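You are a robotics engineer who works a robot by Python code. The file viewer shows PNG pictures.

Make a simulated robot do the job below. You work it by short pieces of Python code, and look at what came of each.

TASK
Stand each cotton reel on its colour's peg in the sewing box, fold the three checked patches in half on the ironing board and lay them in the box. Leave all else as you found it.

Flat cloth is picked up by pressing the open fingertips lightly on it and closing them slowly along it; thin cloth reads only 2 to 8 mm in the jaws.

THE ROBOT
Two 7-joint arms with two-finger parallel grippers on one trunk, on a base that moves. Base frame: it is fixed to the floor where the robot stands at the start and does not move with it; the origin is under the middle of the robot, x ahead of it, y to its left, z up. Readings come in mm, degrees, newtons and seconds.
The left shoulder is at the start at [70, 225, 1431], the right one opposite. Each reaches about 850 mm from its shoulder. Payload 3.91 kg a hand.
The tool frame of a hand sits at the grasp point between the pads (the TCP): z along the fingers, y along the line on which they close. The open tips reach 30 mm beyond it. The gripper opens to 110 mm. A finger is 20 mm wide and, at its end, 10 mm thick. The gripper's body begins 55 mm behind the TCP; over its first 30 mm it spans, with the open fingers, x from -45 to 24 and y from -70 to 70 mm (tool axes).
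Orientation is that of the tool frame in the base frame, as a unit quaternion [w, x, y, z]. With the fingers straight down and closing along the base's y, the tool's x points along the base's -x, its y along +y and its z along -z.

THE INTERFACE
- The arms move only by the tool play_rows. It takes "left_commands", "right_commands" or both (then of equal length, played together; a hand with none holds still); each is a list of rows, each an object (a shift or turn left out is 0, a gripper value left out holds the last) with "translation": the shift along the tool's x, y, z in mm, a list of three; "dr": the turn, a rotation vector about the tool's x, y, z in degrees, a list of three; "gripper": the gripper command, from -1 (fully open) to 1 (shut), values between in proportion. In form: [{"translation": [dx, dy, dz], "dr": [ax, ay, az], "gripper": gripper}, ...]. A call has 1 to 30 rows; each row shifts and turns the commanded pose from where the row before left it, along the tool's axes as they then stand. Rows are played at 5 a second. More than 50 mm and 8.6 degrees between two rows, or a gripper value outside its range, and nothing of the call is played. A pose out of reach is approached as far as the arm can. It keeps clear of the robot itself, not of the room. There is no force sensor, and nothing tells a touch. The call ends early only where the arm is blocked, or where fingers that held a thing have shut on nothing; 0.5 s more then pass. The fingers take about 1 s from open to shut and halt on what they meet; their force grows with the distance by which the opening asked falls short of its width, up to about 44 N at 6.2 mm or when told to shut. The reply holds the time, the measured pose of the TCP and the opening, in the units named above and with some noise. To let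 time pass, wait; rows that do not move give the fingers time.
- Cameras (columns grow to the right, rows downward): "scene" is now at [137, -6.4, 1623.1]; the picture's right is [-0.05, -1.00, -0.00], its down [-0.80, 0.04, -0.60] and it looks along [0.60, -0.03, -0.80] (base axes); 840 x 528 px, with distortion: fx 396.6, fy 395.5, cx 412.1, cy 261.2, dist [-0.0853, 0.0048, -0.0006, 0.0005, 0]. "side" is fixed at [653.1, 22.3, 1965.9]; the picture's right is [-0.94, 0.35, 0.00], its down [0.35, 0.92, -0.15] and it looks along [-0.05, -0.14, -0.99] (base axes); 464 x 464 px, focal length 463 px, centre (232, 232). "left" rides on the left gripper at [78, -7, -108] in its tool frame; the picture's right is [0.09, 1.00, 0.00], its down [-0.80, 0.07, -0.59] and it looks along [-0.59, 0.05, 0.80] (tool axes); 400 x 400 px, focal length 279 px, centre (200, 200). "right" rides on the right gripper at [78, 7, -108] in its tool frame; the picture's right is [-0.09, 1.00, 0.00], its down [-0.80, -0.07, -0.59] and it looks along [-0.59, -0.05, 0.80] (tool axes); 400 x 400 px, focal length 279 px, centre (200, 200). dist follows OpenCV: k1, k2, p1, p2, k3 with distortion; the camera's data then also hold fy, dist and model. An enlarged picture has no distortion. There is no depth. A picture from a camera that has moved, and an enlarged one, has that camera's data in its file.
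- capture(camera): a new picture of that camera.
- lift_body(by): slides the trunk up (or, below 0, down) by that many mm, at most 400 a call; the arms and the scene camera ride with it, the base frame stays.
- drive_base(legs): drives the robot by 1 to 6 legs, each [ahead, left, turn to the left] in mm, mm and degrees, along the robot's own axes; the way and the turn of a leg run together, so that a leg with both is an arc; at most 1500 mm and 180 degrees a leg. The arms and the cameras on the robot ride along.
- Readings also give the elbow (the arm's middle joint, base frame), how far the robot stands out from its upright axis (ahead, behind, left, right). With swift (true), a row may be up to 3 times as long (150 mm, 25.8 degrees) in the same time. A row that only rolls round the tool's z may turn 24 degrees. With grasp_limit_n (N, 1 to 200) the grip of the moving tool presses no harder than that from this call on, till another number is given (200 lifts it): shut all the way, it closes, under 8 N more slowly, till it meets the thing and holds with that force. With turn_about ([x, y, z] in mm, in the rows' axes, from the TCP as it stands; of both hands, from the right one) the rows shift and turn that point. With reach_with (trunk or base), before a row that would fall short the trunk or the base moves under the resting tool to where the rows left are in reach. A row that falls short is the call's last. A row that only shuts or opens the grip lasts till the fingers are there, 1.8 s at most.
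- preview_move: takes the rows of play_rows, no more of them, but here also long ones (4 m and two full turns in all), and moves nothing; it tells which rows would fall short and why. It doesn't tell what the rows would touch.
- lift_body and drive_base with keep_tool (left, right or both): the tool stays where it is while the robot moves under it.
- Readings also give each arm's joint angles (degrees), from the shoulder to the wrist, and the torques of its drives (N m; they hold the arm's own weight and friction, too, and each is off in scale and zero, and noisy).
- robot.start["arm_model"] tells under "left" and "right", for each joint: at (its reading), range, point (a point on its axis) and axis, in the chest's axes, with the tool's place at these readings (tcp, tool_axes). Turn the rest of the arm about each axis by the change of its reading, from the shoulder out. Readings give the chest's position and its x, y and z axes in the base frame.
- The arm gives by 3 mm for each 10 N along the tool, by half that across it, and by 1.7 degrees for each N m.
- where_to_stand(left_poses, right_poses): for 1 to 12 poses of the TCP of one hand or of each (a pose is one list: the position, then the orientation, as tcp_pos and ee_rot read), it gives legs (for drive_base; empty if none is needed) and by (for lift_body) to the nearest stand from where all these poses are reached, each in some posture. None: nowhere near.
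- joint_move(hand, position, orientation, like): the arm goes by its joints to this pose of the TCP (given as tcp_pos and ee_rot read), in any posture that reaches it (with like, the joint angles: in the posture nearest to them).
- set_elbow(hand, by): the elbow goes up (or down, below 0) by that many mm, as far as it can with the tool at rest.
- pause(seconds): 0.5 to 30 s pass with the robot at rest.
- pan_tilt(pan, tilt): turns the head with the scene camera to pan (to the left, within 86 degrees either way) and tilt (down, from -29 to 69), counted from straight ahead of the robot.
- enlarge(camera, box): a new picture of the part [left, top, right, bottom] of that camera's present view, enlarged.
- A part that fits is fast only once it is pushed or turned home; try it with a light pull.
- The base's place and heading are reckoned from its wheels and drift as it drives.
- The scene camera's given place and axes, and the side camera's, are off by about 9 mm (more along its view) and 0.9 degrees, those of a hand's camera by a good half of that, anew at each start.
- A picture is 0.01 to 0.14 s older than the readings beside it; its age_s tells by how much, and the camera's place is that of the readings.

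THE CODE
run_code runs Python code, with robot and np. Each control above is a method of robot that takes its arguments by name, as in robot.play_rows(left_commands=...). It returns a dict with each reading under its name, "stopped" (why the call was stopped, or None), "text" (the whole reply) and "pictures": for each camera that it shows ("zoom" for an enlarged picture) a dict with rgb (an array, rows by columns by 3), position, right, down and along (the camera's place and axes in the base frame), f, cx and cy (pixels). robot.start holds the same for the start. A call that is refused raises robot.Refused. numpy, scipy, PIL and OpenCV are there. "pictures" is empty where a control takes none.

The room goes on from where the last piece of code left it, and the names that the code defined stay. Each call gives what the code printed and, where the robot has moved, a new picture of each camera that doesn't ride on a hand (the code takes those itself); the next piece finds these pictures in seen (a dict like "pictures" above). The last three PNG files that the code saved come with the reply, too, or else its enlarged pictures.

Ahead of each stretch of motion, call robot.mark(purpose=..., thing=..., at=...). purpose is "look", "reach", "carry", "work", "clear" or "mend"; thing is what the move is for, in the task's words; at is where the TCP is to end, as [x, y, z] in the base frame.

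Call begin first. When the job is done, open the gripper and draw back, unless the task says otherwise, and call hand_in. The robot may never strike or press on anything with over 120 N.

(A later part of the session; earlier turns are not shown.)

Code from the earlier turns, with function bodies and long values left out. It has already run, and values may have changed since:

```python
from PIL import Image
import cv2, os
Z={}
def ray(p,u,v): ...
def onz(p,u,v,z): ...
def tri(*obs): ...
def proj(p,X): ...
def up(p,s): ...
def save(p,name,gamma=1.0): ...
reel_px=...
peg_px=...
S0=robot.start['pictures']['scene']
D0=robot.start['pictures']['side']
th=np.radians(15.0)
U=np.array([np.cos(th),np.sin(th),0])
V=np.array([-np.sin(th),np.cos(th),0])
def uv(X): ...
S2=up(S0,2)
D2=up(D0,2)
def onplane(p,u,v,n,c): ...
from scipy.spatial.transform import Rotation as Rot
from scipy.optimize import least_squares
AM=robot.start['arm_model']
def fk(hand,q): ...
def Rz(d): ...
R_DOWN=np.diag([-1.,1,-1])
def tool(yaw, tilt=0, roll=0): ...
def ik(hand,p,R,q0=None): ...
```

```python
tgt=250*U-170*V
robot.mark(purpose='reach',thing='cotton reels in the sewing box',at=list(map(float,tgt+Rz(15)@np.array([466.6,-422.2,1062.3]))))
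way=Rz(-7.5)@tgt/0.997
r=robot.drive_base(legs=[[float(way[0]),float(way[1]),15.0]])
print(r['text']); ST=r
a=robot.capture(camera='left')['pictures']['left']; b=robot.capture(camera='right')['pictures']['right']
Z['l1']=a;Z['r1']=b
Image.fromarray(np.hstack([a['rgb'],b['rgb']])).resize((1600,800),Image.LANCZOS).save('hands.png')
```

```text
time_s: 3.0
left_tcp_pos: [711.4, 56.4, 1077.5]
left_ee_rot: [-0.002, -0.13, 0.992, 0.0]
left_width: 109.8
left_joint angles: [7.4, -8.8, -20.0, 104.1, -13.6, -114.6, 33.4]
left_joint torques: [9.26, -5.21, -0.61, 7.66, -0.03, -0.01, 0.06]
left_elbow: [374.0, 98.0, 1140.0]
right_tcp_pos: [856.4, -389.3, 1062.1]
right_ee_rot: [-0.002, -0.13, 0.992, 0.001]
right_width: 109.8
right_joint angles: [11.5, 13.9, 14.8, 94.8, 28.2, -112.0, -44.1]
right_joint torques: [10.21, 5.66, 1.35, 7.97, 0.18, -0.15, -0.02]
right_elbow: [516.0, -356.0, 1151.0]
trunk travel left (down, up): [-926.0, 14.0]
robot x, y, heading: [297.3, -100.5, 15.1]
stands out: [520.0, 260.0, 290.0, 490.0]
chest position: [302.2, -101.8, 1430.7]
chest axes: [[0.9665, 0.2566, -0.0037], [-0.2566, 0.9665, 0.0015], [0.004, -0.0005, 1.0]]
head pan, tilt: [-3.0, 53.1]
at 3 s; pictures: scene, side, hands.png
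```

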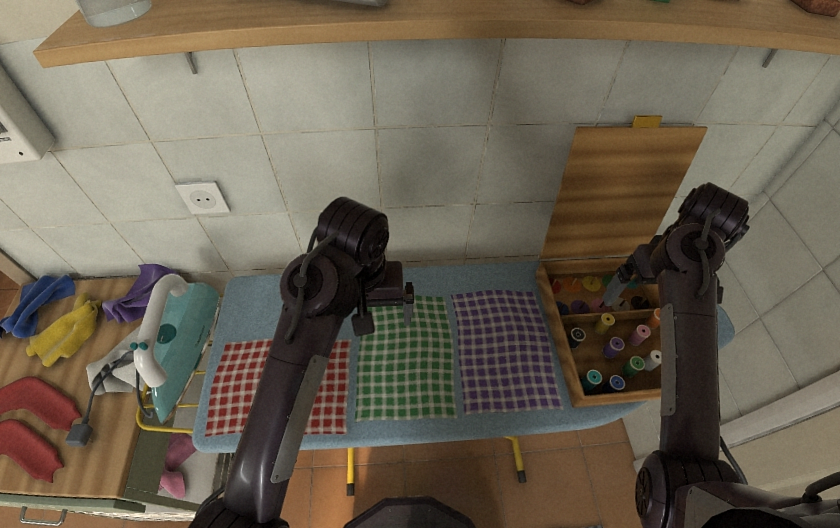

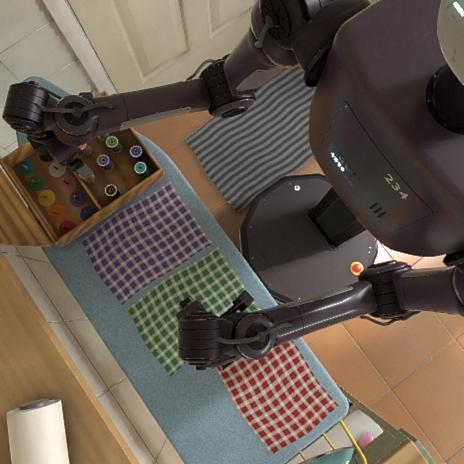

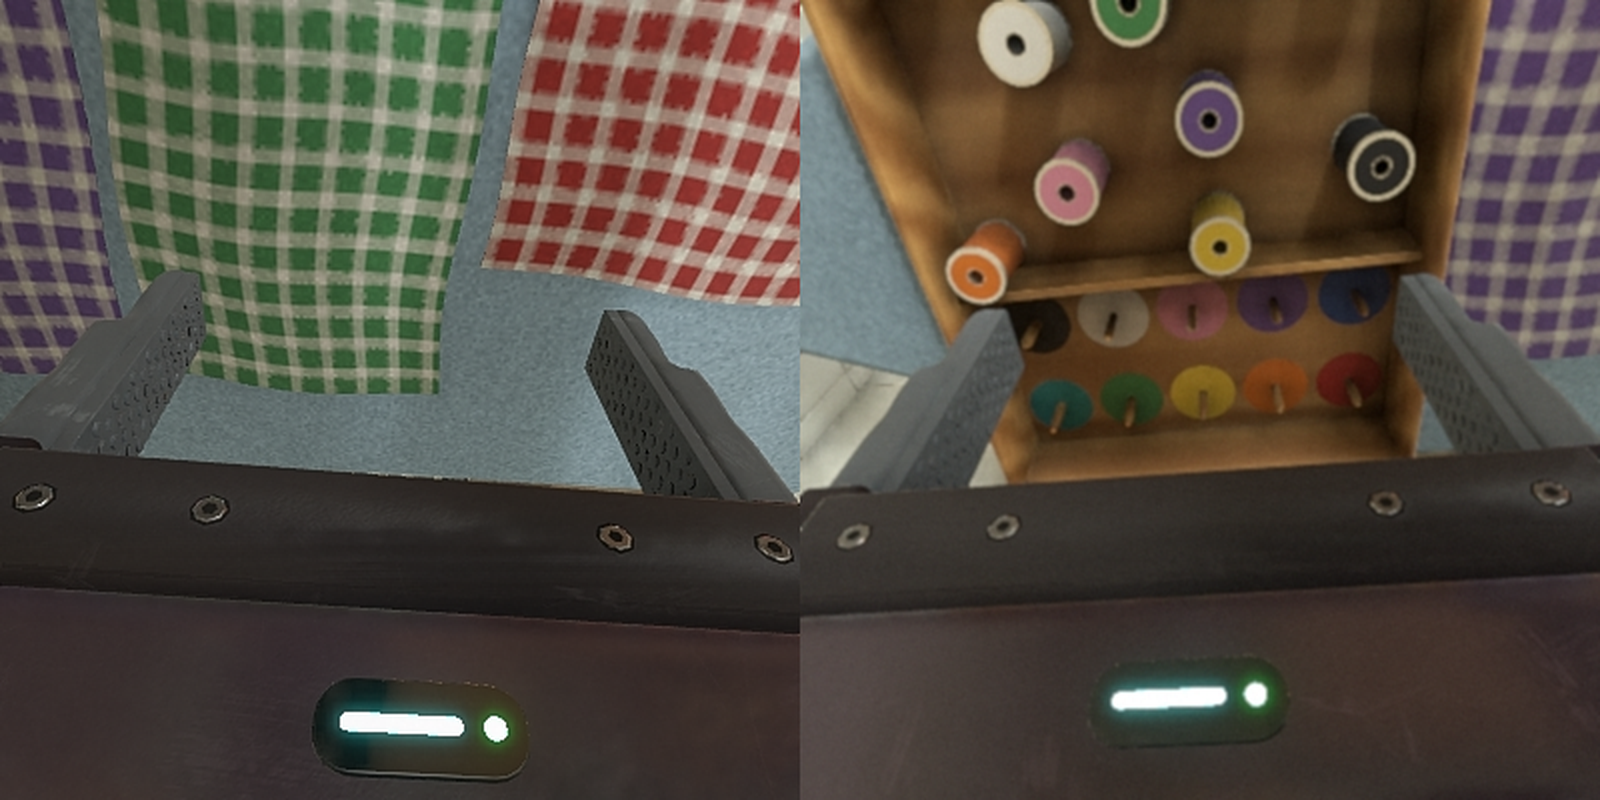

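```python
import time
def hires(cam,box=(0,0,400,200),tile=100):
    # mosaic of enlargements, as one pinhole picture
    s=400//tile if cam!='side' else 464/tile
    x0,y0,x1,y1=box; rows=[];first=None
    for y in range(y0,y1,tile):
        row=[]
        for x in range(x0,x1,tile):
            p=robot.enlarge(camera=cam,box=[x,y,x+tile,y+tile])['pictures']['zoom']
            if first is None: first=dict(p)
            row.append(p['rgb'])
        rows.append(np.hstack(row))
    first['rgb']=np.vstack(rows); return first
t=time.time()
H1=hires('right',(50,0,350,300)); print(time.time()-t,{a:b for a,b in H1.items() if a!='rgb'})
H1['rgb']=H1['rgb'][:960]
save(H1,'h1.png',0.7)
Z['sc4']=up(robot.enlarge(camera='scene',box=[525,260,685,410])['pictures']['zoom'],2)
save(Z['sc4'],'sc4.png',0.7)
```

```text
1.7732033729553223 {'position': array([ 779.9, -402.4, 1170.6]), 'right': array([-0.2,  1. ,  0. ]), 'down': array([0.8, 0.1, 0.6]), 'along': array([ 0.6,  0.1, -0.8]), 'f': 1115.6, 'cx': 600.0, 'cy': 800.0, 'age_s': 0.017}
at 3 s; pictures: h1.png, sc4.png
```

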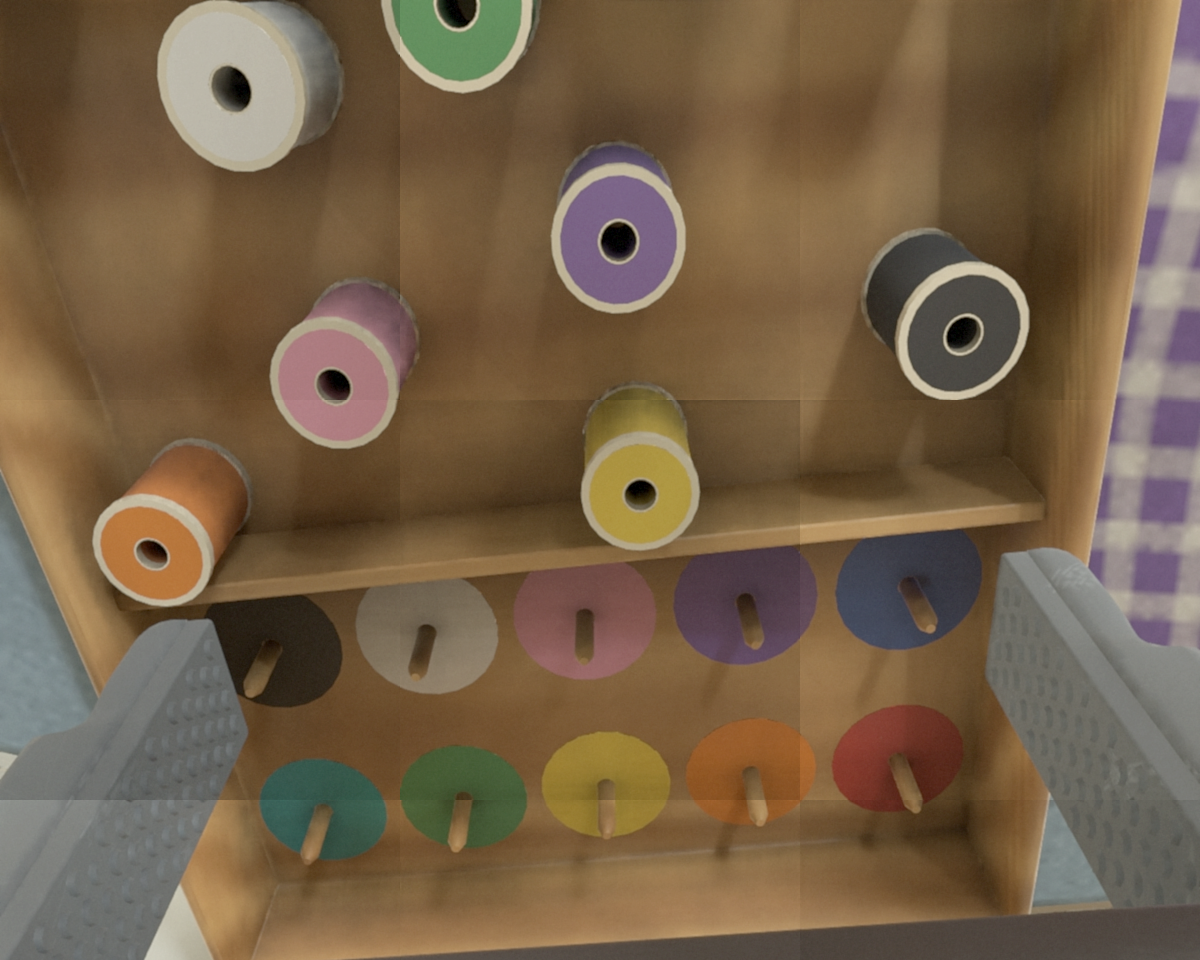

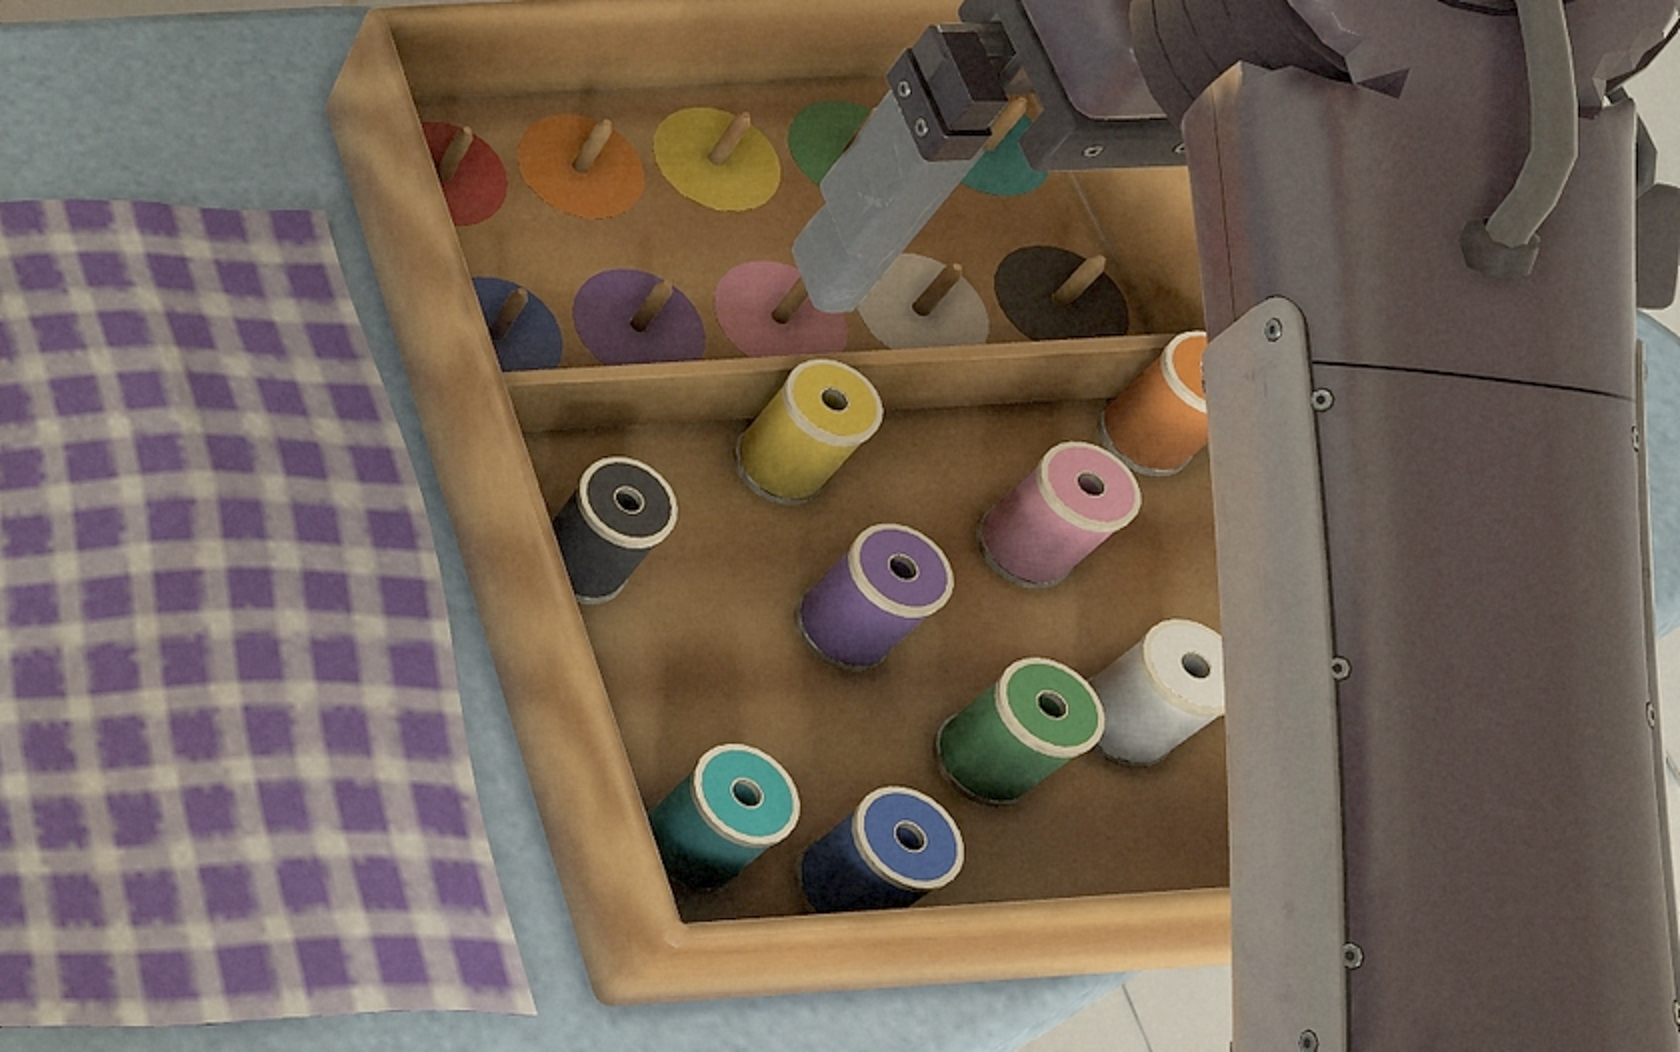

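```python
RB=Rz(15.0)   # board frame -> base
def toB(p):
    q=dict(p)
    for k in ('position','right','down','along'): q[k]=RB.T@np.array(p[k],float)
    return q
def camR(p):
    M=np.c_[p['right'],p['down'],p['along']]; u,s,vt=np.linalg.svd(M); return u@vt
def setcam(p,t,R):
    q=dict(p); q['position']=np.array(t); q['right'],q['down'],q['along']=R.T; return q
def projN(p,X):
    d=(np.asarray(X,float)-p['position'])@camR(p)
    return np.stack([p['cx']+p['f']*d[...,0]/d[...,2],p['cy']+p['f']*d[...,1]/d[...,2]],-1)
def samp(p,X):
    px=projN(p,X)-0.5
    return cv2.remap(p['rgb'].astype(np.float32),px[...,0].astype(np.float32),px[...,1].astype(np.float32),cv2.INTER_LINEAR,borderValue=(np.nan,)*3)
from scipy.ndimage import gaussian_filter1d
def fitcirc(p,C,r0,w=1.2,it=3,E1=np.array([1.,0,0]),E2=np.array([0,1.,0]),fixr=False):
    C=np.array(C,float); an=np.linspace(0,2*np.pi,90,endpoint=False); r=r0
    for i in range(it):
        rr=np.linspace(r-w,r+w,41); D=np.cos(an)[:,None]*E1+np.sin(an)[:,None]*E2
        I=samp(p,C+rr[None,:,None]*D[:,None,:])
        ok=~np.isnan(I).any((1,2)); I=np.nan_to_num(I)
        G=np.linalg.norm(gaussian_filter1d(I,2,axis=1,order=1,mode='nearest'),axis=2)
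        j=G.argmax(1); ok&=(j>0)&(j<40)
        if ok.sum()<20: return None
        P=np.c_[np.cos(an),np.sin(an)][ok]*rr[j][ok,None]
        s=least_squares(lambda x:np.linalg.norm(P-x[:2],axis=1)-(r0 if fixr else x[2]),[0,0,r],loss='cauchy',f_scale=0.12)
        C=C+s.x[0]*E1+s.x[1]*E2; r=r0 if fixr else s.x[2]; w=max(w*0.7,0.7)
    return C,r,float((np.abs(s.fun)<0.25).sum()/90)
PB={'sc1':toB(Z['sc1']),'sd1':toB(Z['sd1']),'sd2':toB(Z['sd2']),'sc4':toB(Z['sc4']),'h1':toB(H1)}
man={'sc1':{k:v[0] for k,v in reel_px.items()},'sd1':{k:v[1] for k,v in reel_px.items()},
 'sc4':{'black':(628,499),'yellow':(834,399),'purple':(902,567),'pink':(1091,484),'white':(1195,665),'green':(1051,704),'teal':(747,792),'blue':(909,836)},
 'h1':{'white':(231,88),'purple':(618,241),'pink':(333,385),'black':(963,334),'yellow':(640,494),'orange':(151,553),'green':(457,7)}}
OBS=[]
for c in man:
    for k,a in man[c].items():
        X=onz(PB[c],*a,942); f=fitcirc(PB[c],X,11.6,w=1.0)
        px=projN(PB[c],f[0]); print(c,k,f[0],round(f[1],2),round(f[2],2),px-np.array(a))
        OBS.append((c,'reel',k,px if f[2]>0.4 else np.array(a,float)))
disc={'sc1':{'orange':(274,230),'yellow':(388,205),'green':(499,179),'teal':(609,153)},
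'sd2':{'orange':(460,630),'yellow':(377,509),'green':(295,387),'teal':(214,267),'black':(382,155),'white':(464,274),'pink':(546,393),'purple':(630,514),'blue':(715,637),'red':(544,754)},
'sc4':{'orange':(581,166),'yellow':(717,159),'purple':(639,323),'black':(1061,297)},
'h1':{'black':(272,649),'white':(427,633),'pink':(585,617),'purple':(745,602),'blue':(908,586),'teal':(323,808),'green':(463,796),'yellow':(606,783),'orange':(751,770),'red':(898,757)}}
for c in disc:
    for k,a in disc[c].items():
        X=onz(PB[c],*a,904); f=fitcirc(PB[c],X,20,w=1.8)
        px=projN(PB[c],f[0]); print(c,k,f[0],round(f[1],2),round(f[2],2),px-np.array(a))
        OBS.append((c,'disc',k,px))
def toolpose(r,hand):
    q=r[hand+'_ee_rot']; return RB.T@np.array(r[hand+'_tcp_pos']), RB.T@Rot.from_quat([q[1],q[2],q[3],q[0]]).as_matrix()
tp,tR=toolpose(ST,'right'); print(tp,tR)
for X in [(10,-55,30),(-10,-55,30),(10,55,30),(-10,55,30)]: print(projN(PB['h1'],tp+tR@np.array(X)))
```

```text
sc1 red [ 619.5 -698.6  942. ] 11.82 0.9 [-0.3 -0.5]
sc1 white [ 654.4 -657.8  942. ] 12.5 0.58 [ 0.6 -2. ]
sc1 green [ 644.8 -613.3  942. ] 11.82 0.94 [ 0.3 -0.2]
sc1 blue [ 611.7 -561.2  942. ] 11.79 0.93 [1.2 0.8]
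sc1 teal [ 625.7 -522.3  942. ] 11.83 0.98 [ 0.5 -0.4]
sc1 purple [ 686.6 -588.   942. ] 11.81 0.9 [ 0.5 -0.1]
sc1 pink [ 708.8 -651.5  942. ] 11.83 0.76 [ 0.9 -0.9]
sc1 orange [ 742.5 -703.2  942. ] 11.85 0.88 [0.2 0.1]
sc1 yellow [ 739.8 -587.9  942. ] 11.85 0.8 [ 0.4 -0.3]
sc1 black [ 711.7 -517.7  942. ] 11.81 0.96 [0.3 0.4]
sd1 red [ 621.8 -693.6  942. ] 11.45 0.93 [0.2 0.4]
sd1 white [ 655.1 -653.8  942. ] 12.35 0.43 [-1.4 -1.5]
sd1 green [ 646.5 -609.5  942. ] 11.49 0.96 [0.5 0.5]
sd1 blue [ 614.  -558.3  942. ] 11.47 0.98 [-0.1  0.7]
sd1 teal [ 627.7 -520.   942. ] 11.47 0.92 [0.1 0.8]
sd1 purple [ 687.3 -584.5  942. ] 11.47 0.96 [0.6 1.3]
sd1 pink [ 709.  -646.9  942. ] 11.53 0.93 [ 0. -0.]
sd1 orange [ 742.  -697.7  942. ] 11.5 0.94 [0.6 1. ]
sd1 yellow [ 739.3 -584.3  942. ] 11.53 0.89 [0.5 0.7]
sd1 black [ 711.8 -515.3  942. ] 11.41 0.99 [-0.7  0.7]
sc4 black [ 712.7 -515.9  942. ] 11.73 0.93 [1.1 0.8]
sc4 yellow [ 741.1 -585.8  942. ] 11.77 0.82 [1.1 0.2]
sc4 purple [ 688.2 -586.1  942. ] 11.72 0.91 [1.4 0.5]
sc4 pink [ 710.5 -649.2  942. ] 11.74 0.84 [ 0.5 -0.2]
sc4 white [ 655.5 -655.2  942. ] 11.7 0.57 [1.1 0.5]
sc4 green [ 646.7 -611.5  942. ] 11.69 0.91 [1.3 0.8]
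sc4 teal [ 627.3 -520.9  942. ] 11.72 0.97 [0.2 1. ]
sc4 blue [ 613.5 -559.7  942. ] 11.68 0.98 [1.4 0.6]
h1 white [ 658.5 -655.1  942. ] 12.51 0.88 [0.6 1.4]
h1 purple [ 688.4 -591.2  942. ] 11.66 0.57 [-4.5  1.6]
h1 pink [ 709.5 -649.9  942. ] 11.66 0.58 [-3.8  2.5]
h1 black [ 710.7 -524.6  942. ] 10.8 1.0 [0.5 0.9]
h1 yellow [ 736.8 -589.5  942. ] 12.82 0.81 [ 0.2 -1. ]
h1 orange [ 741.4 -697.6  942. ] 11.66 0.6 [-2.3  3.4]
h1 green [ 650.  -614.2  942. ] 12.54 0.51 [-0.1 -3.2]
sc1 orange [ 847.3 -557.7  904. ] 20.24 0.73 [-0.3  1. ]
sc1 yellow [ 847.4 -603.2  904. ] 20.36 0.77 [-0.7 -0.1]
sc1 green [ 847.5 -648.6  904. ] 20.35 0.63 [0.1 0.1]
sc1 teal [ 847.7 -694.1  904. ] 20.35 0.62 [0.4 0.6]
sd2 orange [ 846.9 -555.8  904. ] 19.96 0.8 [0.6 1. ]
sd2 yellow [ 847.2 -600.6  904. ] 20.01 0.93 [ 0.3 -0.5]
sd2 green [ 847.6 -645.4  904. ] 19.89 0.84 [-0.1  0.7]
sd2 teal [ 847.7 -690.3  904. ] 19.88 0.81 [-0.3  0.2]
sd2 black [ 789.2 -690.6  904. ] 19.92 0.99 [-0.  -0.2]
sd2 white [ 788.9 -645.9  904. ] 19.99 0.96 [-0.1 -0.5]
sd2 pink [ 788.7 -601.   904. ] 19.98 0.93 [0.6 0.7]
sd2 purple [ 788.3 -556.   904. ] 19.96 0.9 [0.7 1.1]
sd2 blue [ 788.1 -511.3  904. ] 19.88 0.69 [0.1 0.6]
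sd2 red [ 846.7 -510.8  904. ] 19.91 0.71 [0.8 1.4]
sc4 orange [ 849.3 -555.8  904. ] 20.15 0.64 [-0.1 -0.6]
sc4 yellow [ 849.5 -601.1  904. ] 20.2 0.77 [-0.2 -0.6]
sc4 purple [ 789.3 -556.1  904. ] 20.33 0.63 [-0.1  2. ]
sc4 black [ 790.8 -692.2  904. ] 20.16 0.62 [0.2 3.3]
h1 black [ 784.9 -691.4  904. ] 19.23 0.58 [-1.8 -2.5]
h1 white [ 784.6 -648.6  904. ] 18.9 0.79 [ 0.  -0.2]
h1 pink [ 783.9 -606.2  904. ] 18.87 0.78 [-0.1  0.3]
h1 purple [ 783.1 -563.9  904. ] 18.8 0.8 [ 0.2 -0.4]
h1 blue [ 782.4 -521.6  904. ] 18.76 0.79 [ 0.4 -0.2]
h1 teal [ 840.6 -690.1  904. ] 18.77 0.93 [0.7 3.1]
h1 green [ 839.8 -647.7  904. ] 18.74 0.87 [0.7 2.6]
h1 yellow [ 839.1 -605.4  904. ] 18.86 0.98 [0.1 3.2]
h1 orange [ 838.5 -563.   904. ] 18.78 0.89 [-0.2  3.7]
h1 red [ 837.5 -520.8  904. ] 18.78 0.88 [-0.7  3.3]
[ 726.5 -597.7 1062.1] [[-1.  0. -0.]
 [ 0.  1.  0.]
 [ 0.  0. -1.]]
[195.4 630. ]
[236.  749.5]
[1001.7  565.2]
[984.3 693.8]
at 3 s; pictures: none, as the robot has not moved
```

```python
OBS=[o for o in OBS if not (o[0]=='h1' and o[1]=='reel') and not(o[1]=='reel' and o[2]=='white')]
for c in man:
    if c!='h1': OBS.append((c,'reel','white',np.array(man[c]['white'],float)+0.5))
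for k,a in man['h1'].items():
    X=onz(PB['h1'],*a,925); f=fitcirc(PB['h1'],X,13.5 if k=='white' else 11.6,w=0.9)
    px=projN(PB['h1'],f[0]); print(k,f[0],round(f[1],2),round(f[2],2),px-np.array(a)); OBS.append(('h1','reel',k,px))
for k,(a,b) in peg_px.items():
    OBS.append(('sc1','tip',k,np.array(a,float))); OBS.append(('sd2','tip',k,np.array(b,float)))
for k,a in {'black':(251,692),'white':(416,675),'pink':(584,661),'purple':(755,645),'blue':(929,629),'teal':(308,861),'green':(457,849),'yellow':(607,836),'orange':(760,823),'red':(916,810)}.items(): OBS.append(('h1','tip',k,np.array(a,float)))
COL=list(reel_px)
GRID={'blue':(0,0),'purple':(0,1),'pink':(0,2),'white':(0,3),'black':(0,4),'red':(1,0),'orange':(1,1),'yellow':(1,2),'green':(1,3),'teal':(1,4)}
GROUP={'sc1':'scene0','sd1':'side','sd2':'side','sc4':'scene1','h1':'right'}
TOOLP={'h1':(tp,tR)}
for X,a in zip([(10,-55,30),(-10,-55,30),(10,55,30),(-10,55,30)],[(210,621),(247,735),(1002,555),(987,672)]): OBS.append(('h1','fing',X,np.array(a,float)))
GN=['scene0','side','scene1','right']
def corr(p,d):
    R=camR(p); return setcam(p,p['position']+R@d[:3],R@Rot.from_rotvec(np.radians(d[3:])).as_matrix())
def unpack(x):
    M={}; M['reel']={k:np.array([x[2*i],x[2*i+1],x[20]]) for i,k in enumerate(COL)}
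    u0,v0,yaw,a,b,zd,zt,fw=x[21:29]; Rg=Rz(yaw)
    M['disc']={k:np.array([u0,v0,zd])+Rg@np.array([g[0]*a,-g[1]*b,0]) for k,g in GRID.items()}
    M['tip']={k:np.array([*M['disc'][k][:2],zt]) for k in GRID}
    M['cam']={g:x[29+6*i:35+6*i] for i,g in enumerate(GN)}; M['fw']=fw; M['grid']=x[21:28]
    hs=[c for c in PB if GROUP[c]=='right']
    M['pic']={c:x[53+6*i:59+6*i] for i,c in enumerate(hs)}
    return M
def cams(M):
    C={}
    for c in PB:
        C[c]=corr(PB[c],M['cam'][GROUP[c]])
        if c in M['pic']: C[c]=corr(C[c],M['pic'][c])
    return C
def resid(x,show=False):
    M=unpack(x); C=cams(M); out=[]
    for c,t,k,px in OBS:
        if t=='fing':
            X=TOOLP[c][0]+TOOLP[c][1]@np.array([k[0]*M['fw'],k[1],k[2]]); e=(projN(corr(PB[c],M['cam'][GROUP[c]]),X)-px); s=4
        else: e=projN(C[c],M[t][k])-px; s=2.0 if t=='tip' else 0.8
        out+=list(e/s)
        if show and np.abs(e/s).max()>2: print(c,t,k,e)
    for g in GN: out+=list(M['cam'][g]/(np.array([3,3,3,.35,.35,.35]) if g=='right' else np.array([6,6,10,.6,.6,.6])))
    out+=list((M['cam']['scene0']-M['cam']['scene1'])/np.array([4,4,3,.3,.3,.3]))
    for c in M['pic']: out+=list(M['pic'][c]/np.array([.4,.4,.4,.08,.08,.08]))
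    out.append((M['fw']-1)/0.15)
    return np.array(out)
X0=np.r_[np.concatenate([onz(PB['sd1'],*reel_px[k][1],942)[:2] for k in COL]),935,788,-511,0,58.5,45,897,922,1,np.zeros(24)]
def BA():
    global X0,M,CC
    n=53+6*sum(GROUP[c]=='right' for c in PB); X0=np.r_[X0,np.zeros(n-len(X0))]
    s=least_squares(resid,X0,loss='soft_l1',f_scale=1.5,x_scale='jac'); X0=s.x; M=unpack(X0); CC=cams(M); resid(X0,True)
    sd=np.sqrt(np.diag(np.linalg.inv(s.jac.T@s.jac)))
    print('rms',np.sqrt(np.mean(s.fun**2)),'grid',np.round(M['grid'],2).tolist(),'fw',M['fw'],'sd',np.round(sd[[0,1,20,21,22,26]],1))
    for g in GN: print(g,np.round(M['cam'][g],2).tolist())
    print({k:np.round(v,1).tolist() for k,v in M['reel'].items()})
BA()
```

```text
white [ 659.2 -659.9  925. ] 13.44 0.88 [0.6 1.4]
purple [ 691.3 -590.2  925. ] 11.64 1.0 [0.6 0.9]
pink [ 713.9 -653.4  925. ] 11.7 1.0 [0.6 1.7]
black [ 715.3 -519.7  925. ] 11.6 1.0 [0.5 1. ]
yellow [ 743.8 -589.4  925. ] 11.66 1.0 [0.4 1.2]
orange [ 747.9 -704.7  925. ] 11.68 1.0 [0.9 1.5]
green [ 650.1 -616.   925. ] 11.67 0.51 [-0.3 -3.2]
h1 disc black [1.8 1.1]
rms 0.4117505576377479 grid [795.59, -516.39, 0.63, 60.22, 46.04, 884.15, 909.23] fw 0.9393296879796406 sd [0.8 1.  1.7 1.2 0.8 2. ]
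scene0 [-0.77, 1.99, 11.42, -0.29, 0.05, -0.31]
side [0.82, 0.98, -8.83, -0.09, -0.05, -0.28]
scene1 [-1.09, 1.3, 11.04, -0.31, 0.15, -0.13]
right [-1.23, 1.74, -2.28, -0.19, 0.03, 0.28]
{'red': [625.9, -702.8, 926.3], 'white': [659.8, -660.8, 926.3], 'green': [650.8, -616.7, 926.3], 'blue': [617.3, -564.4, 926.3], 'teal': [631.1, -525.2, 926.3], 'purple': [692.4, -590.8, 926.3], 'pink': [715.0, -654.5, 926.3], 'orange': [749.0, -706.3, 926.3], 'yellow': [745.6, -590.3, 926.3], 'black': [717.1, -519.9, 926.3]}
at 3 s; pictures: none, as the robot has not moved
```

```python
print('FR',tri((CC['sc1'],1170,541),(CC['sd1'],481,8)))
print('FL in',tri((CC['sc1'],494,711),(CC['sd1'],886,587),(CC['sc4'],682,922)))
print('div L front',tri((CC['sd1'],463,877),(CC['h1'],1043,502),(CC['sc4'],506,384)))
print('floor BR',tri((CC['sd2'],91,263),(CC['h1'],277,886)))
print('floor div L',onz(CC['h1'],1007,457,884),'floor BL',onz(CC['h1'],966,829,884))
print('board FL corner',onz(CC['sc4'],605,1004,878))
def ortho(p,z,u0,u1,v0,v1,res=4,grid=None):
    # top view: up=+u, left=+v
    us=np.arange(u1,u0,-1/res); vs=np.arange(v1,v0,-1/res)
    X=np.stack([*np.meshgrid(us,vs,indexing='ij'),np.full((len(us),len(vs)),z)],-1)
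    I=np.ascontiguousarray((255*(np.nan_to_num(samp(p,X))/255)**0.7).astype(np.uint8))
    if grid:
        for u in range(int(np.ceil(u0/grid)*grid),int(u1),grid):
            y=int((u1-u)*res); cv2.line(I,(0,y),(12,y),(255,255,0),1); cv2.putText(I,str(u),(14,y+4),0,0.4,(255,255,0),1)
            for v in range(int(np.ceil(v0/grid)*grid),int(v1),grid): cv2.circle(I,(int((v1-v)*res),y),1,(0,255,255),-1)
        for v in range(int(np.ceil(v0/grid)*grid),int(v1),grid):
            x=int((v1-v)*res); cv2.line(I,(x,0),(x,10),(255,255,0),1); cv2.putText(I,str(v),(x-18,22),0,0.4,(255,255,0),1)
    return I
Image.fromarray(ortho(CC['sd1'],930,580,800,-750,-470,4,20)).save('o1.png')
Image.fromarray(ortho(CC['sc1'],930,580,910,-750,-470,3,20)).save('o2.png')
Image.fromarray(ortho(CC['h1'],930,640,910,-750,-470,3,20)).save('o3.png')
```

```text
FR (array([ 595.8, -730.6,  930.7]), [0.18777167603523, 0.1877716760353417])
FL in (array([ 596.9, -494.8,  931.9]), [0.4806000382347183, 0.07998507504661241, 0.4815989241548508])
div L front (array([ 757. , -496.5,  923.2]), [0.5007217973402331, 0.3111596312596625, 0.3340699016391315])
floor BR (array([ 887.3, -722.7,  884.5]), [0.4277536683637977, 0.42775366836407724])
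floor div L [ 760.7 -493.1  884. ] floor BL [ 885.7 -491.3  884. ]
board FL corner [ 591.5 -491.   878. ]
at 3 s; pictures: o1.png, o2.png, o3.png
```

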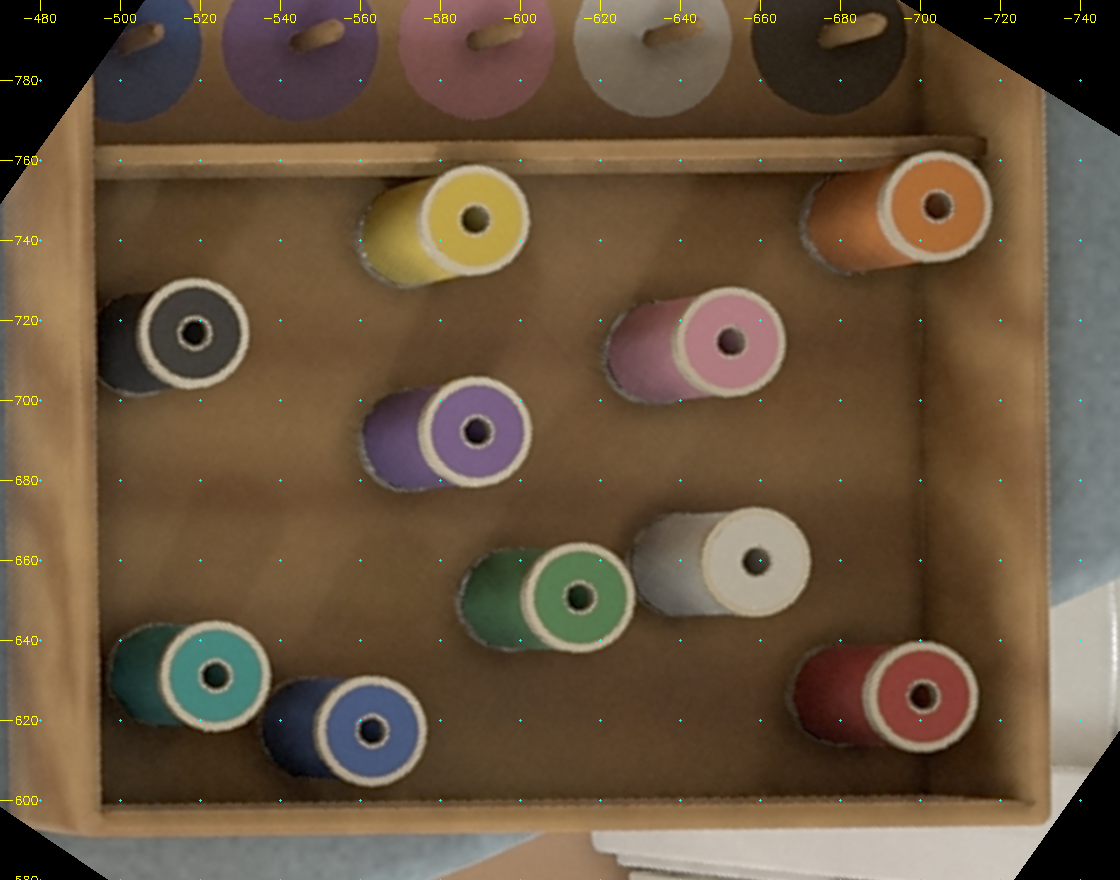

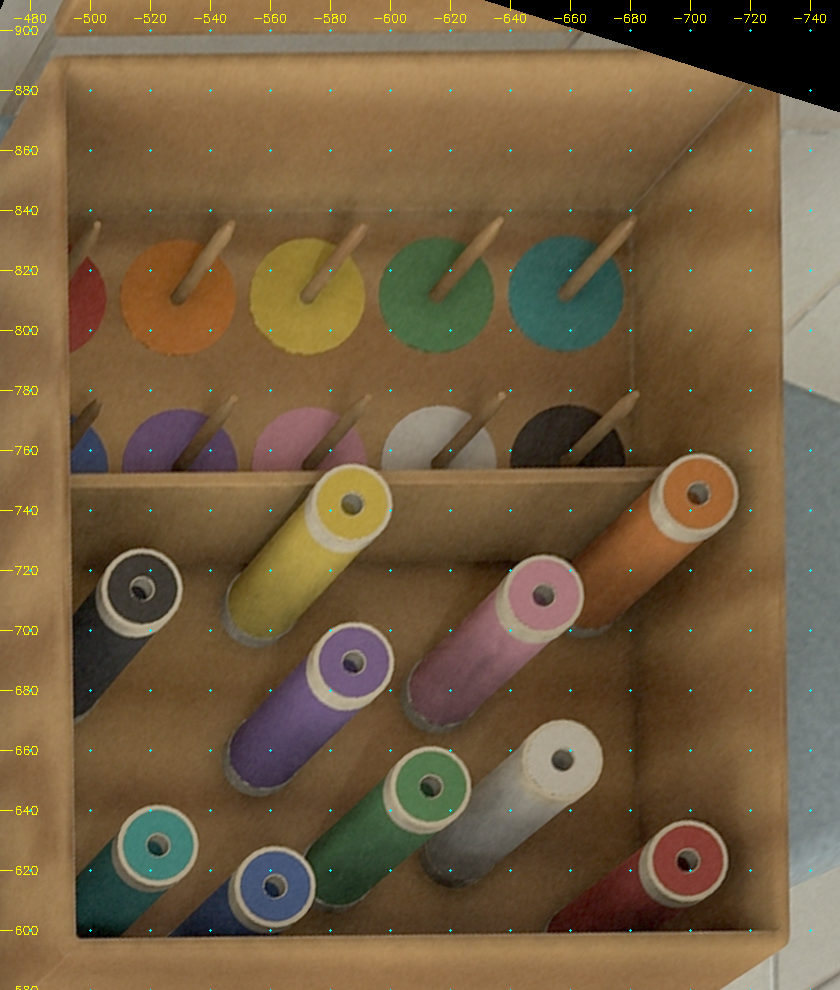

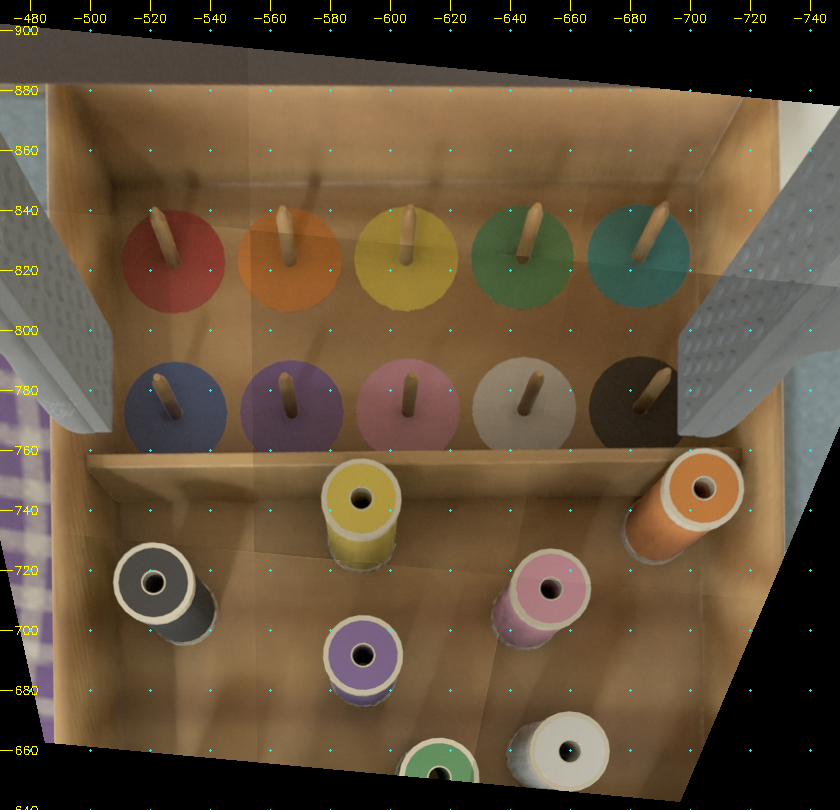

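```python
def intool(p,tp,tR): return setcam(p,tR.T@(p['position']-tp),tR.T@camR(p))
pt=intool(corr(PB['h1'],M['cam']['right']),tp,tR); print(pt['position'])
for a in [(1002,555),(1030,551),(1060,549),(1095,575),(1135,645),(1170,648),(1200,665),(210,621),(160,622),(130,645),(88,718),(40,738)]:
    print(a,onplane(pt,*a,np.array([1.,0,0]),10))
def clear(P,yaw,op,others,zt=912):
    xs,ys=np.meshgrid(np.linspace(-10,10,9),np.r_[np.linspace(op/2,op/2+10,4),-np.linspace(op/2,op/2+10,4)])
    Q=P[:2]+np.c_[xs.ravel(),ys.ravel()]@Rz(yaw)[:2,:2].T
    d=min((-494-Q[:,1]).min(),(Q[:,1]+724.5).min(),(Q[:,0]-599.5).min(),(887-Q[:,0]).min())
    if zt<916: d=min(d,(np.abs(Q[:,0]-764)-2.5).min())
    for o in others: d=min(d,np.linalg.norm(Q-o[:2],axis=1).min()-13.6)
    return d
order=['yellow','purple','pink','white','green','teal','blue','black','orange','red']
for i,k in enumerate(order):
    oth=[M['reel'][j] for j in order[i+1:]]
    print(k,{y:round(float(clear(M['reel'][k],y,36,oth)),1) for y in (-90,-75,-60,-45,-30,-15,0,15,30)})
```

```text
[  77.8    6.1 -111.1]
(1002, 555) [10.  54.4 28.5]
(1030, 551) [10.  58.3 29. ]
(1060, 549) [10.  62.2 28.8]
(1095, 575) [10.  63.8 20.5]
(1135, 645) [10.  62.   2.3]
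(1170, 648) [10.  65.4  1.1]
(1200, 665) [10.  67.  -3.1]
(210, 621) [ 10.  -54.5  29. ]
(160, 622) [ 10.  -62.   30.1]
(130, 645) [ 10.  -64.1  23.8]
(88, 718) [ 10.  -63.    5.1]
(40, 738) [ 10.  -67.5   1.3]
yellow {-90: -2.1, -75: -2.3, -60: -2.5, -45: -2.3, -30: -2.4, -15: -1.0, 0: 5.9, 15: -1.0, 30: -2.4}
purple {-90: 7.3, -75: 5.7, -60: 7.4, -45: 6.1, -30: 6.5, -15: 11.1, 0: 18.0, 15: 23.5, 30: 24.9}
pink {-90: 13.6, -75: 13.3, -60: 12.3, -45: 15.4, -30: 21.4, -15: 25.0, 0: 20.2, 15: 18.6, 30: 20.3}
white {-90: 18.9, -75: 13.2, -60: 10.6, -45: 12.0, -30: 7.0, -15: 2.3, 0: 2.5, 15: 3.3, 30: 1.7}
green {-90: 23.3, -75: 21.7, -60: 22.1, -45: 24.5, -30: 28.7, -15: 24.9, 0: 20.2, 15: 18.8, 30: 20.4}
teal {-90: 3.6, -75: 2.0, -60: 2.4, -45: -1.2, -30: -0.7, -15: -0.1, 0: -1.7, 15: 1.3, 30: 1.9}
blue {-90: -10.2, -75: -11.9, -60: -11.5, -45: -9.1, -30: -4.9, -15: 0.9, 0: 7.8, 15: 0.9, 30: -4.9}
black {-90: 15.9, -75: 9.0, -60: 3.2, -45: -1.0, -30: -3.4, -15: -3.8, 0: -2.1, 15: -3.8, 30: -3.4}
orange {-90: 0.5, -75: -2.3, -60: -4.5, -45: -8.7, -30: -11.1, -15: -11.5, 0: -9.8, 15: -11.5, 30: -11.1}
red {-90: -1.6, -75: -3.2, -60: -2.8, -45: -5.1, -30: -7.5, -15: -7.9, 0: -6.3, 15: -7.9, 30: -7.5}
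at 3 s; pictures: none, as the robot has not moved
```

```python
from scipy.spatial.transform import Slerp
def g_of(w): return float(np.clip(1-w/55.,-1,1))
def base(P): return [float(a) for a in RB@np.array(P,float)]
def mark(purpose,thing,P): robot.mark(purpose=purpose,thing=thing,at=base(P))
def state():
    global ST
    return ST
def dense(p0,R0,wps,blend):
    P=[np.array(p0,float)]+[np.array(w[0],float) for w in wps]
    Rs=Rot.from_matrix(np.array([R0]+[w[1] for w in wps])); n=len(P)
    s=np.linspace(0,n-1,(n-1)*200+1); PP=np.array([np.interp(s,range(n),np.array(P)[:,i]) for i in range(3)]).T
    for i in range(1,n-1):
        la,lb=np.linalg.norm(P[i]-P[i-1]),np.linalg.norm(P[i+1]-P[i])
        if min(la,lb)<1e-6: continue
        b=blend[i-1] if hasattr(blend,'__len__') else blend
        fa,fb=min(.5,b/la),min(.5,b/lb)
        if fa<=0: continue
        A=P[i]+(P[i-1]-P[i])*fa; B=P[i]+(P[i+1]-P[i])*fb; m=(s>=i-fa)&(s<=i+fb); t=((s[m]-(i-fa))/(fa+fb))[:,None]
        PP[m]=(1-t)**2*A+2*t*(1-t)*P[i]+t*t*B
    return s,PP,Slerp(range(n),Rs)(s)
def plan(p0,R0,wps,v=180,acc=450,blend=25,n=None,vend=None):
    s,PP,RR=dense(p0,R0,wps,blend)
    dl=np.maximum(np.linalg.norm(np.diff(PP,axis=0),axis=1),np.degrees((RR[:-1].inv()*RR[1:]).magnitude())*v/38.)+1e-9
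    L=np.r_[0,np.cumsum(dl)]; Lm=(L[1:]+L[:-1])/2
    vel=np.minimum(v,np.sqrt(2*acc*np.minimum(Lm,L[-1]-Lm)+100))
    T=np.r_[0,np.cumsum(dl/vel)]
    if n is None: n=max(1,int(np.ceil(T[-1]/0.2)))
    si=np.interp(np.linspace(0,T[-1],n+1)[1:],T,s); si[-1]=s[-1]
    pts=np.array([np.interp(si,s,PP[:,i]) for i in range(3)]).T
    return si,pts,Slerp(s,RR)(np.clip(si,0,s[-1])).as_matrix()
def torows(p0,R0,pts,Rs,gs=None):
    rows=[];p,R=p0,R0
    for i,(q,S) in enumerate(zip(pts,Rs)):
        row={'translation':[round(float(a),3) for a in R.T@(q-p)],'dr':[round(float(a),3) for a in np.degrees(Rot.from_matrix(R.T@S).as_rotvec())]}
        if gs is not None and gs[i] is not None: row['gripper']=gs[i]
        rows.append(row);p,R=q,S
    return rows
CMD={}
def cur(hand): return CMD[hand] if hand in CMD else toolpose(ST,hand)
def mkrows(hand,wps,n=None,start=None,**kw):
    p0,R0=start if start is not None else cur(hand)
    si,pts,Rs=plan(p0,R0,wps,n=n,**kw)
    gs=[]
    for a in si:
        w=wps[min(len(wps)-1,int(np.ceil(a-1e-9))-1)]; gs.append(g_of(w[2]) if len(w)>2 and w[2] is not None else None)
    return torows(p0,R0,pts,Rs,gs)
def report(hand):
    p,R=toolpose(ST,hand); s=f"{hand} t={ST['time_s']} pos {p} w {ST[hand+'_width']} stopped {ST['stopped']}"
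    if hand in CMD: s+=f" err {p-CMD[hand][0]} {np.round(np.degrees(Rot.from_matrix(R@CMD[hand][1].T).as_rotvec()),2).tolist()}"
    print(s,'q',ST[hand+'_joint angles'])
def play(hand,rows,end=None,**kw):
    global ST
    ST=robot.play_rows(**{hand+'_commands':rows},**kw)
    if end is not None: CMD[hand]=(np.array(end[0],float),end[1])
    report(hand)
    if ST['stopped']:
        print(ST['text']); CMD.pop(hand,None); raise RuntimeError('stopped')
def go(hand,wps,v=180,acc=450,blend=25,**kw):
    play(hand,mkrows(hand,wps,v=v,acc=acc,blend=blend),wps[-1],**kw)
def grip(hand,w,**kw): play(hand,[{'gripper':g_of(w)}],**kw)
TILT=12; CP=np.array([0,0,23.])
def at(P,yaw,tilt=TILT,c=CP):
    R=tool(yaw,tilt); return np.array(P,float)-R@c,R
def look(name,hand='right',box=(50,0,350,300)):
    H=hires(hand,box); H['rgb']=H['rgb'][:(240-box[1])*4]; PB[name]=toB(H); GROUP[name]=hand; TOOLP[name]=toolpose(ST,hand); save(H,name+'.png',0.7); return PB[name]
P=M['reel']['yellow']; w=at([P[0],P[1],919+40],0)
mark('reach','yellow cotton reel',at([P[0],P[1],919],0)[0])
go('right',[(*w,38)])
look('h2');
```

```text
right t=5.1 pos [ 739.5 -590.1  983. ] w 37.6 stopped None err [-1.3  0.2  1.5] [-0.31, -0.0, -0.01] q [9.9, -2.0, 26.9, 91.2, 26.8, -87.9, -53.9]
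at 5 s; pictures: scene, side, h2.png
```

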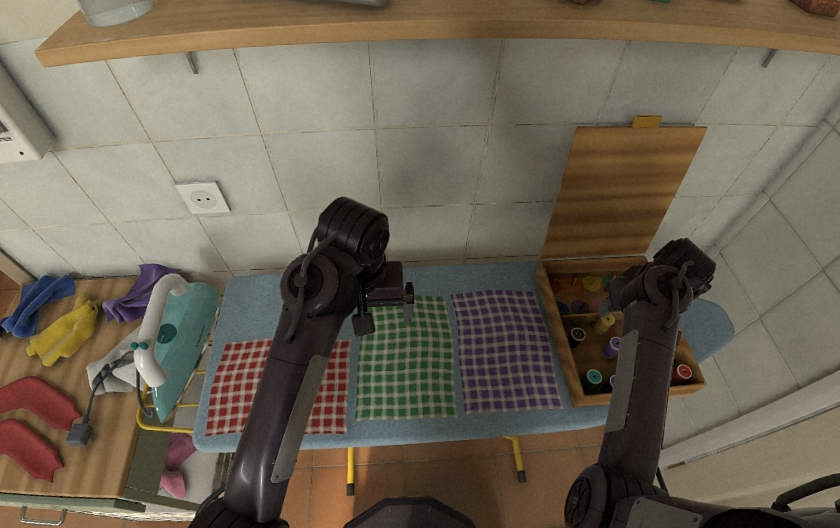

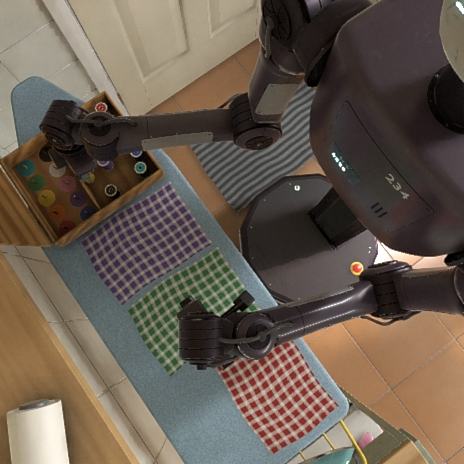

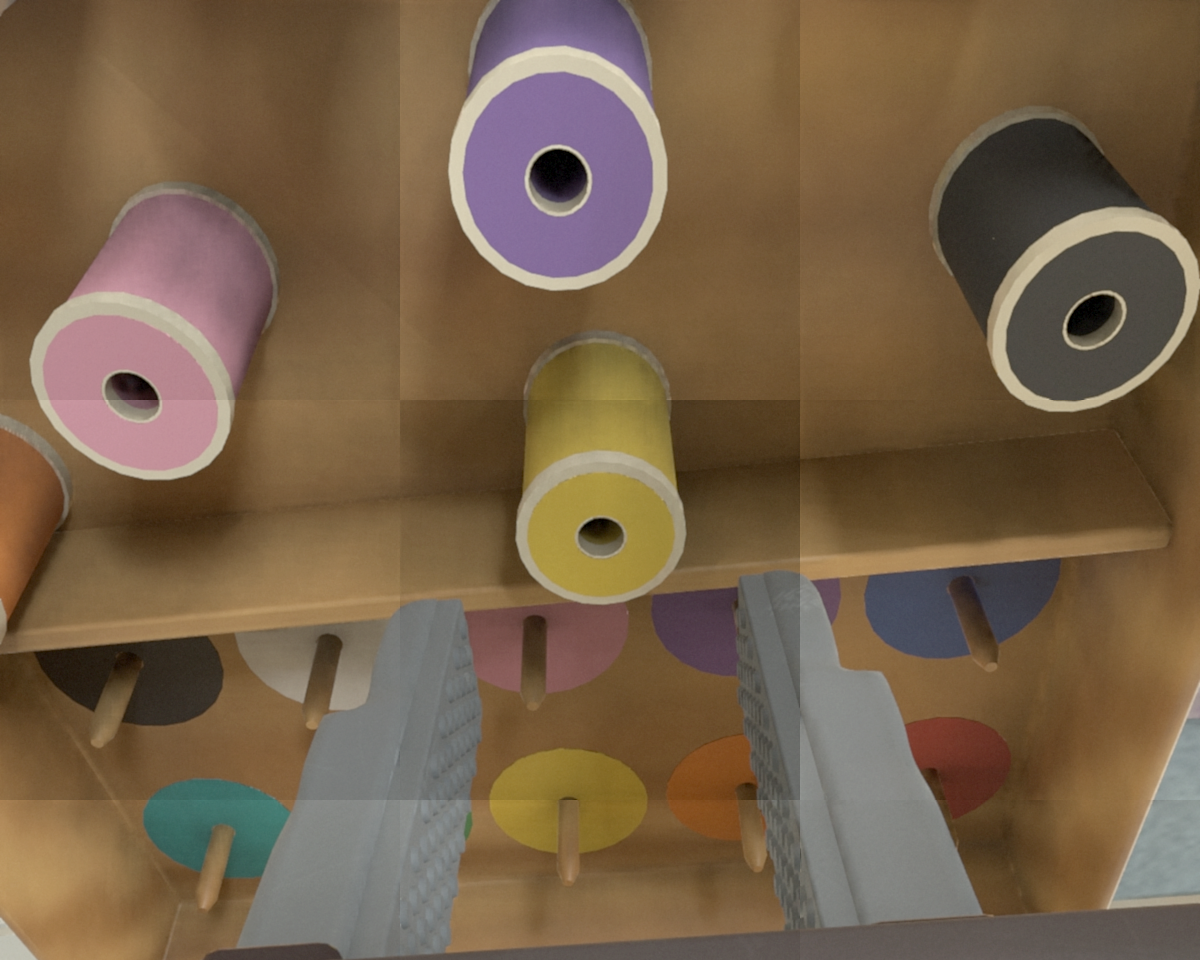

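```python
for i in range(3):
    r=robot.capture(camera='right'); print(list(r.keys()) if i==0 else '', RB.T@r['pictures']['right']['position'])
print(r['text']); print(PB['h2']['position'], RB.T@H1['position'])
t2,R2=TOOLP['h2']; print(np.round(R2.T@(PB['h2']['position']-t2),2).tolist(), np.round(tR.T@(PB['h1']['position']-tp),2).tolist())
def addobs(name,reels=(),discs=(),tips={}):
    global OBS
    OBS=[o for o in OBS if o[0]!=name]
    p=corr(PB[name],M['cam']['right'])
    for k in reels:
        f=fitcirc(p,M['reel'][k],13.5 if k=='white' else 11.6,w=0.9,it=4)
        if f is None: print(k,'none'); continue
        print('reel',k,f[0]-M['reel'][k],round(f[1],2),round(f[2],2))
        if f[2]>0.6: OBS.append((name,'reel',k,projN(p,f[0])))
    for k in discs:
        f=fitcirc(p,M['disc'][k],20.1,w=1.8,it=4)
        if f is None: print(k,'none'); continue
        print('disc',k,f[0]-M['disc'][k],round(f[1],2),round(f[2],2))
        if f[2]>0.5: OBS.append((name,'disc',k,projN(p,f[0])))
    for k,a in tips.items():
        print('tip',k,onz(p,*a,M['tip'][k][2])-M['tip'][k]); OBS.append((name,'tip',k,np.array(a,float)))
addobs('h2',['yellow','purple','pink','black'],['yellow','teal','blue'],{'yellow':(570,882),'teal':(205,906),'black':(98,744),'white':(313,726),'pink':(533,708),'blue':(991,667),'orange':(759,869)})
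for X,a in zip([(10,-18.8,30),(10,18.8,30)],[(462,600),(741,577)]): OBS.append(('h2','fing',X,np.array(a,float)))
BA()
```

```text
['stopped', 'text', 'taken', 'pictures'] [ 641.  -582.4 1072.6]
 [ 641.  -582.4 1072.6]
 [ 641.  -582.4 1072.6]
taken
[ 641.  -582.4 1072.6] [ 649.2 -590.5 1170.6]
[77.68, 7.15, -108.16] [77.69, 7.33, -108.19]
reel yellow [0.7 0.1 0. ] 11.82 1.0
reel purple [0.7 0.  0. ] 11.78 1.0
reel pink [ 0.7 -0.   0. ] 11.81 1.0
reel black [0.7 0.1 0. ] 11.8 1.0
disc yellow [1. 0. 0.] 20.57 0.94
disc teal [0.8 0.2 0. ] 20.6 0.71
disc blue [1.  0.2 0. ] 20.42 0.67
tip yellow [1.4 0.4 0. ]
tip teal [-0.   0.7  0. ]
tip black [ 1.7 -0.5  0. ]
tip white [ 1.8 -0.3  0. ]
tip pink [ 2.  -0.1  0. ]
tip blue [1.5 0.4 0. ]
tip orange [1.9 0.6 0. ]
h1 disc black [1.9 1.1]
rms 0.4536767759045979 grid [796.0, -516.51, 0.64, 60.19, 46.01, 884.45, 909.71] fw 0.9401308215465191 sd [0.7 0.8 1.1 1.  0.6 1.3]
scene0 [-0.13, 2.4, 11.99, -0.24, 0.02, -0.31]
side [1.08, 0.05, -8.46, -0.14, -0.09, -0.29]
scene1 [-0.63, 1.86, 11.34, -0.25, 0.14, -0.14]
right [-1.25, 1.63, -2.22, -0.24, 0.01, 0.27]
{'red': [626.4, -702.8, 926.4], 'white': [660.2, -660.8, 926.4], 'green': [651.3, -616.7, 926.4], 'blue': [617.7, -564.5, 926.4], 'teal': [631.5, -525.3, 926.4], 'purple': [692.8, -590.9, 926.4], 'pink': [715.4, -654.6, 926.4], 'orange': [749.4, -706.4, 926.4], 'yellow': [745.9, -590.4, 926.4], 'black': [717.5, -520.0, 926.4]}
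at 5 s; pictures: none, as the robot has not moved
```

```python
P=M['reel']['yellow']; w=at([P[0],P[1],919],0)
go('right',[w],v=100)
look('h3')
pre=toolpose(ST,'right')
grip('right',0,grasp_limit_n=14)
look('h4');
```

```text
right t=6.2 pos [ 740.1 -588.9  943.2] w 37.6 stopped None err [-1.   1.5  1.7] [-0.19, -0.02, 0.0] q [11.1, -4.7, 30.7, 85.4, 24.3, -81.1, -55.1]
right t=7.7 pos [ 740.3 -589.3  942.8] w 25.8 stopped None err [-0.8  1.1  1.3] [0.02, -0.16, 0.02] q [11.4, -4.8, 31.2, 85.2, 24.0, -81.1, -55.2]
at 8 s; pictures: scene, side, h3.png, h4.png
```

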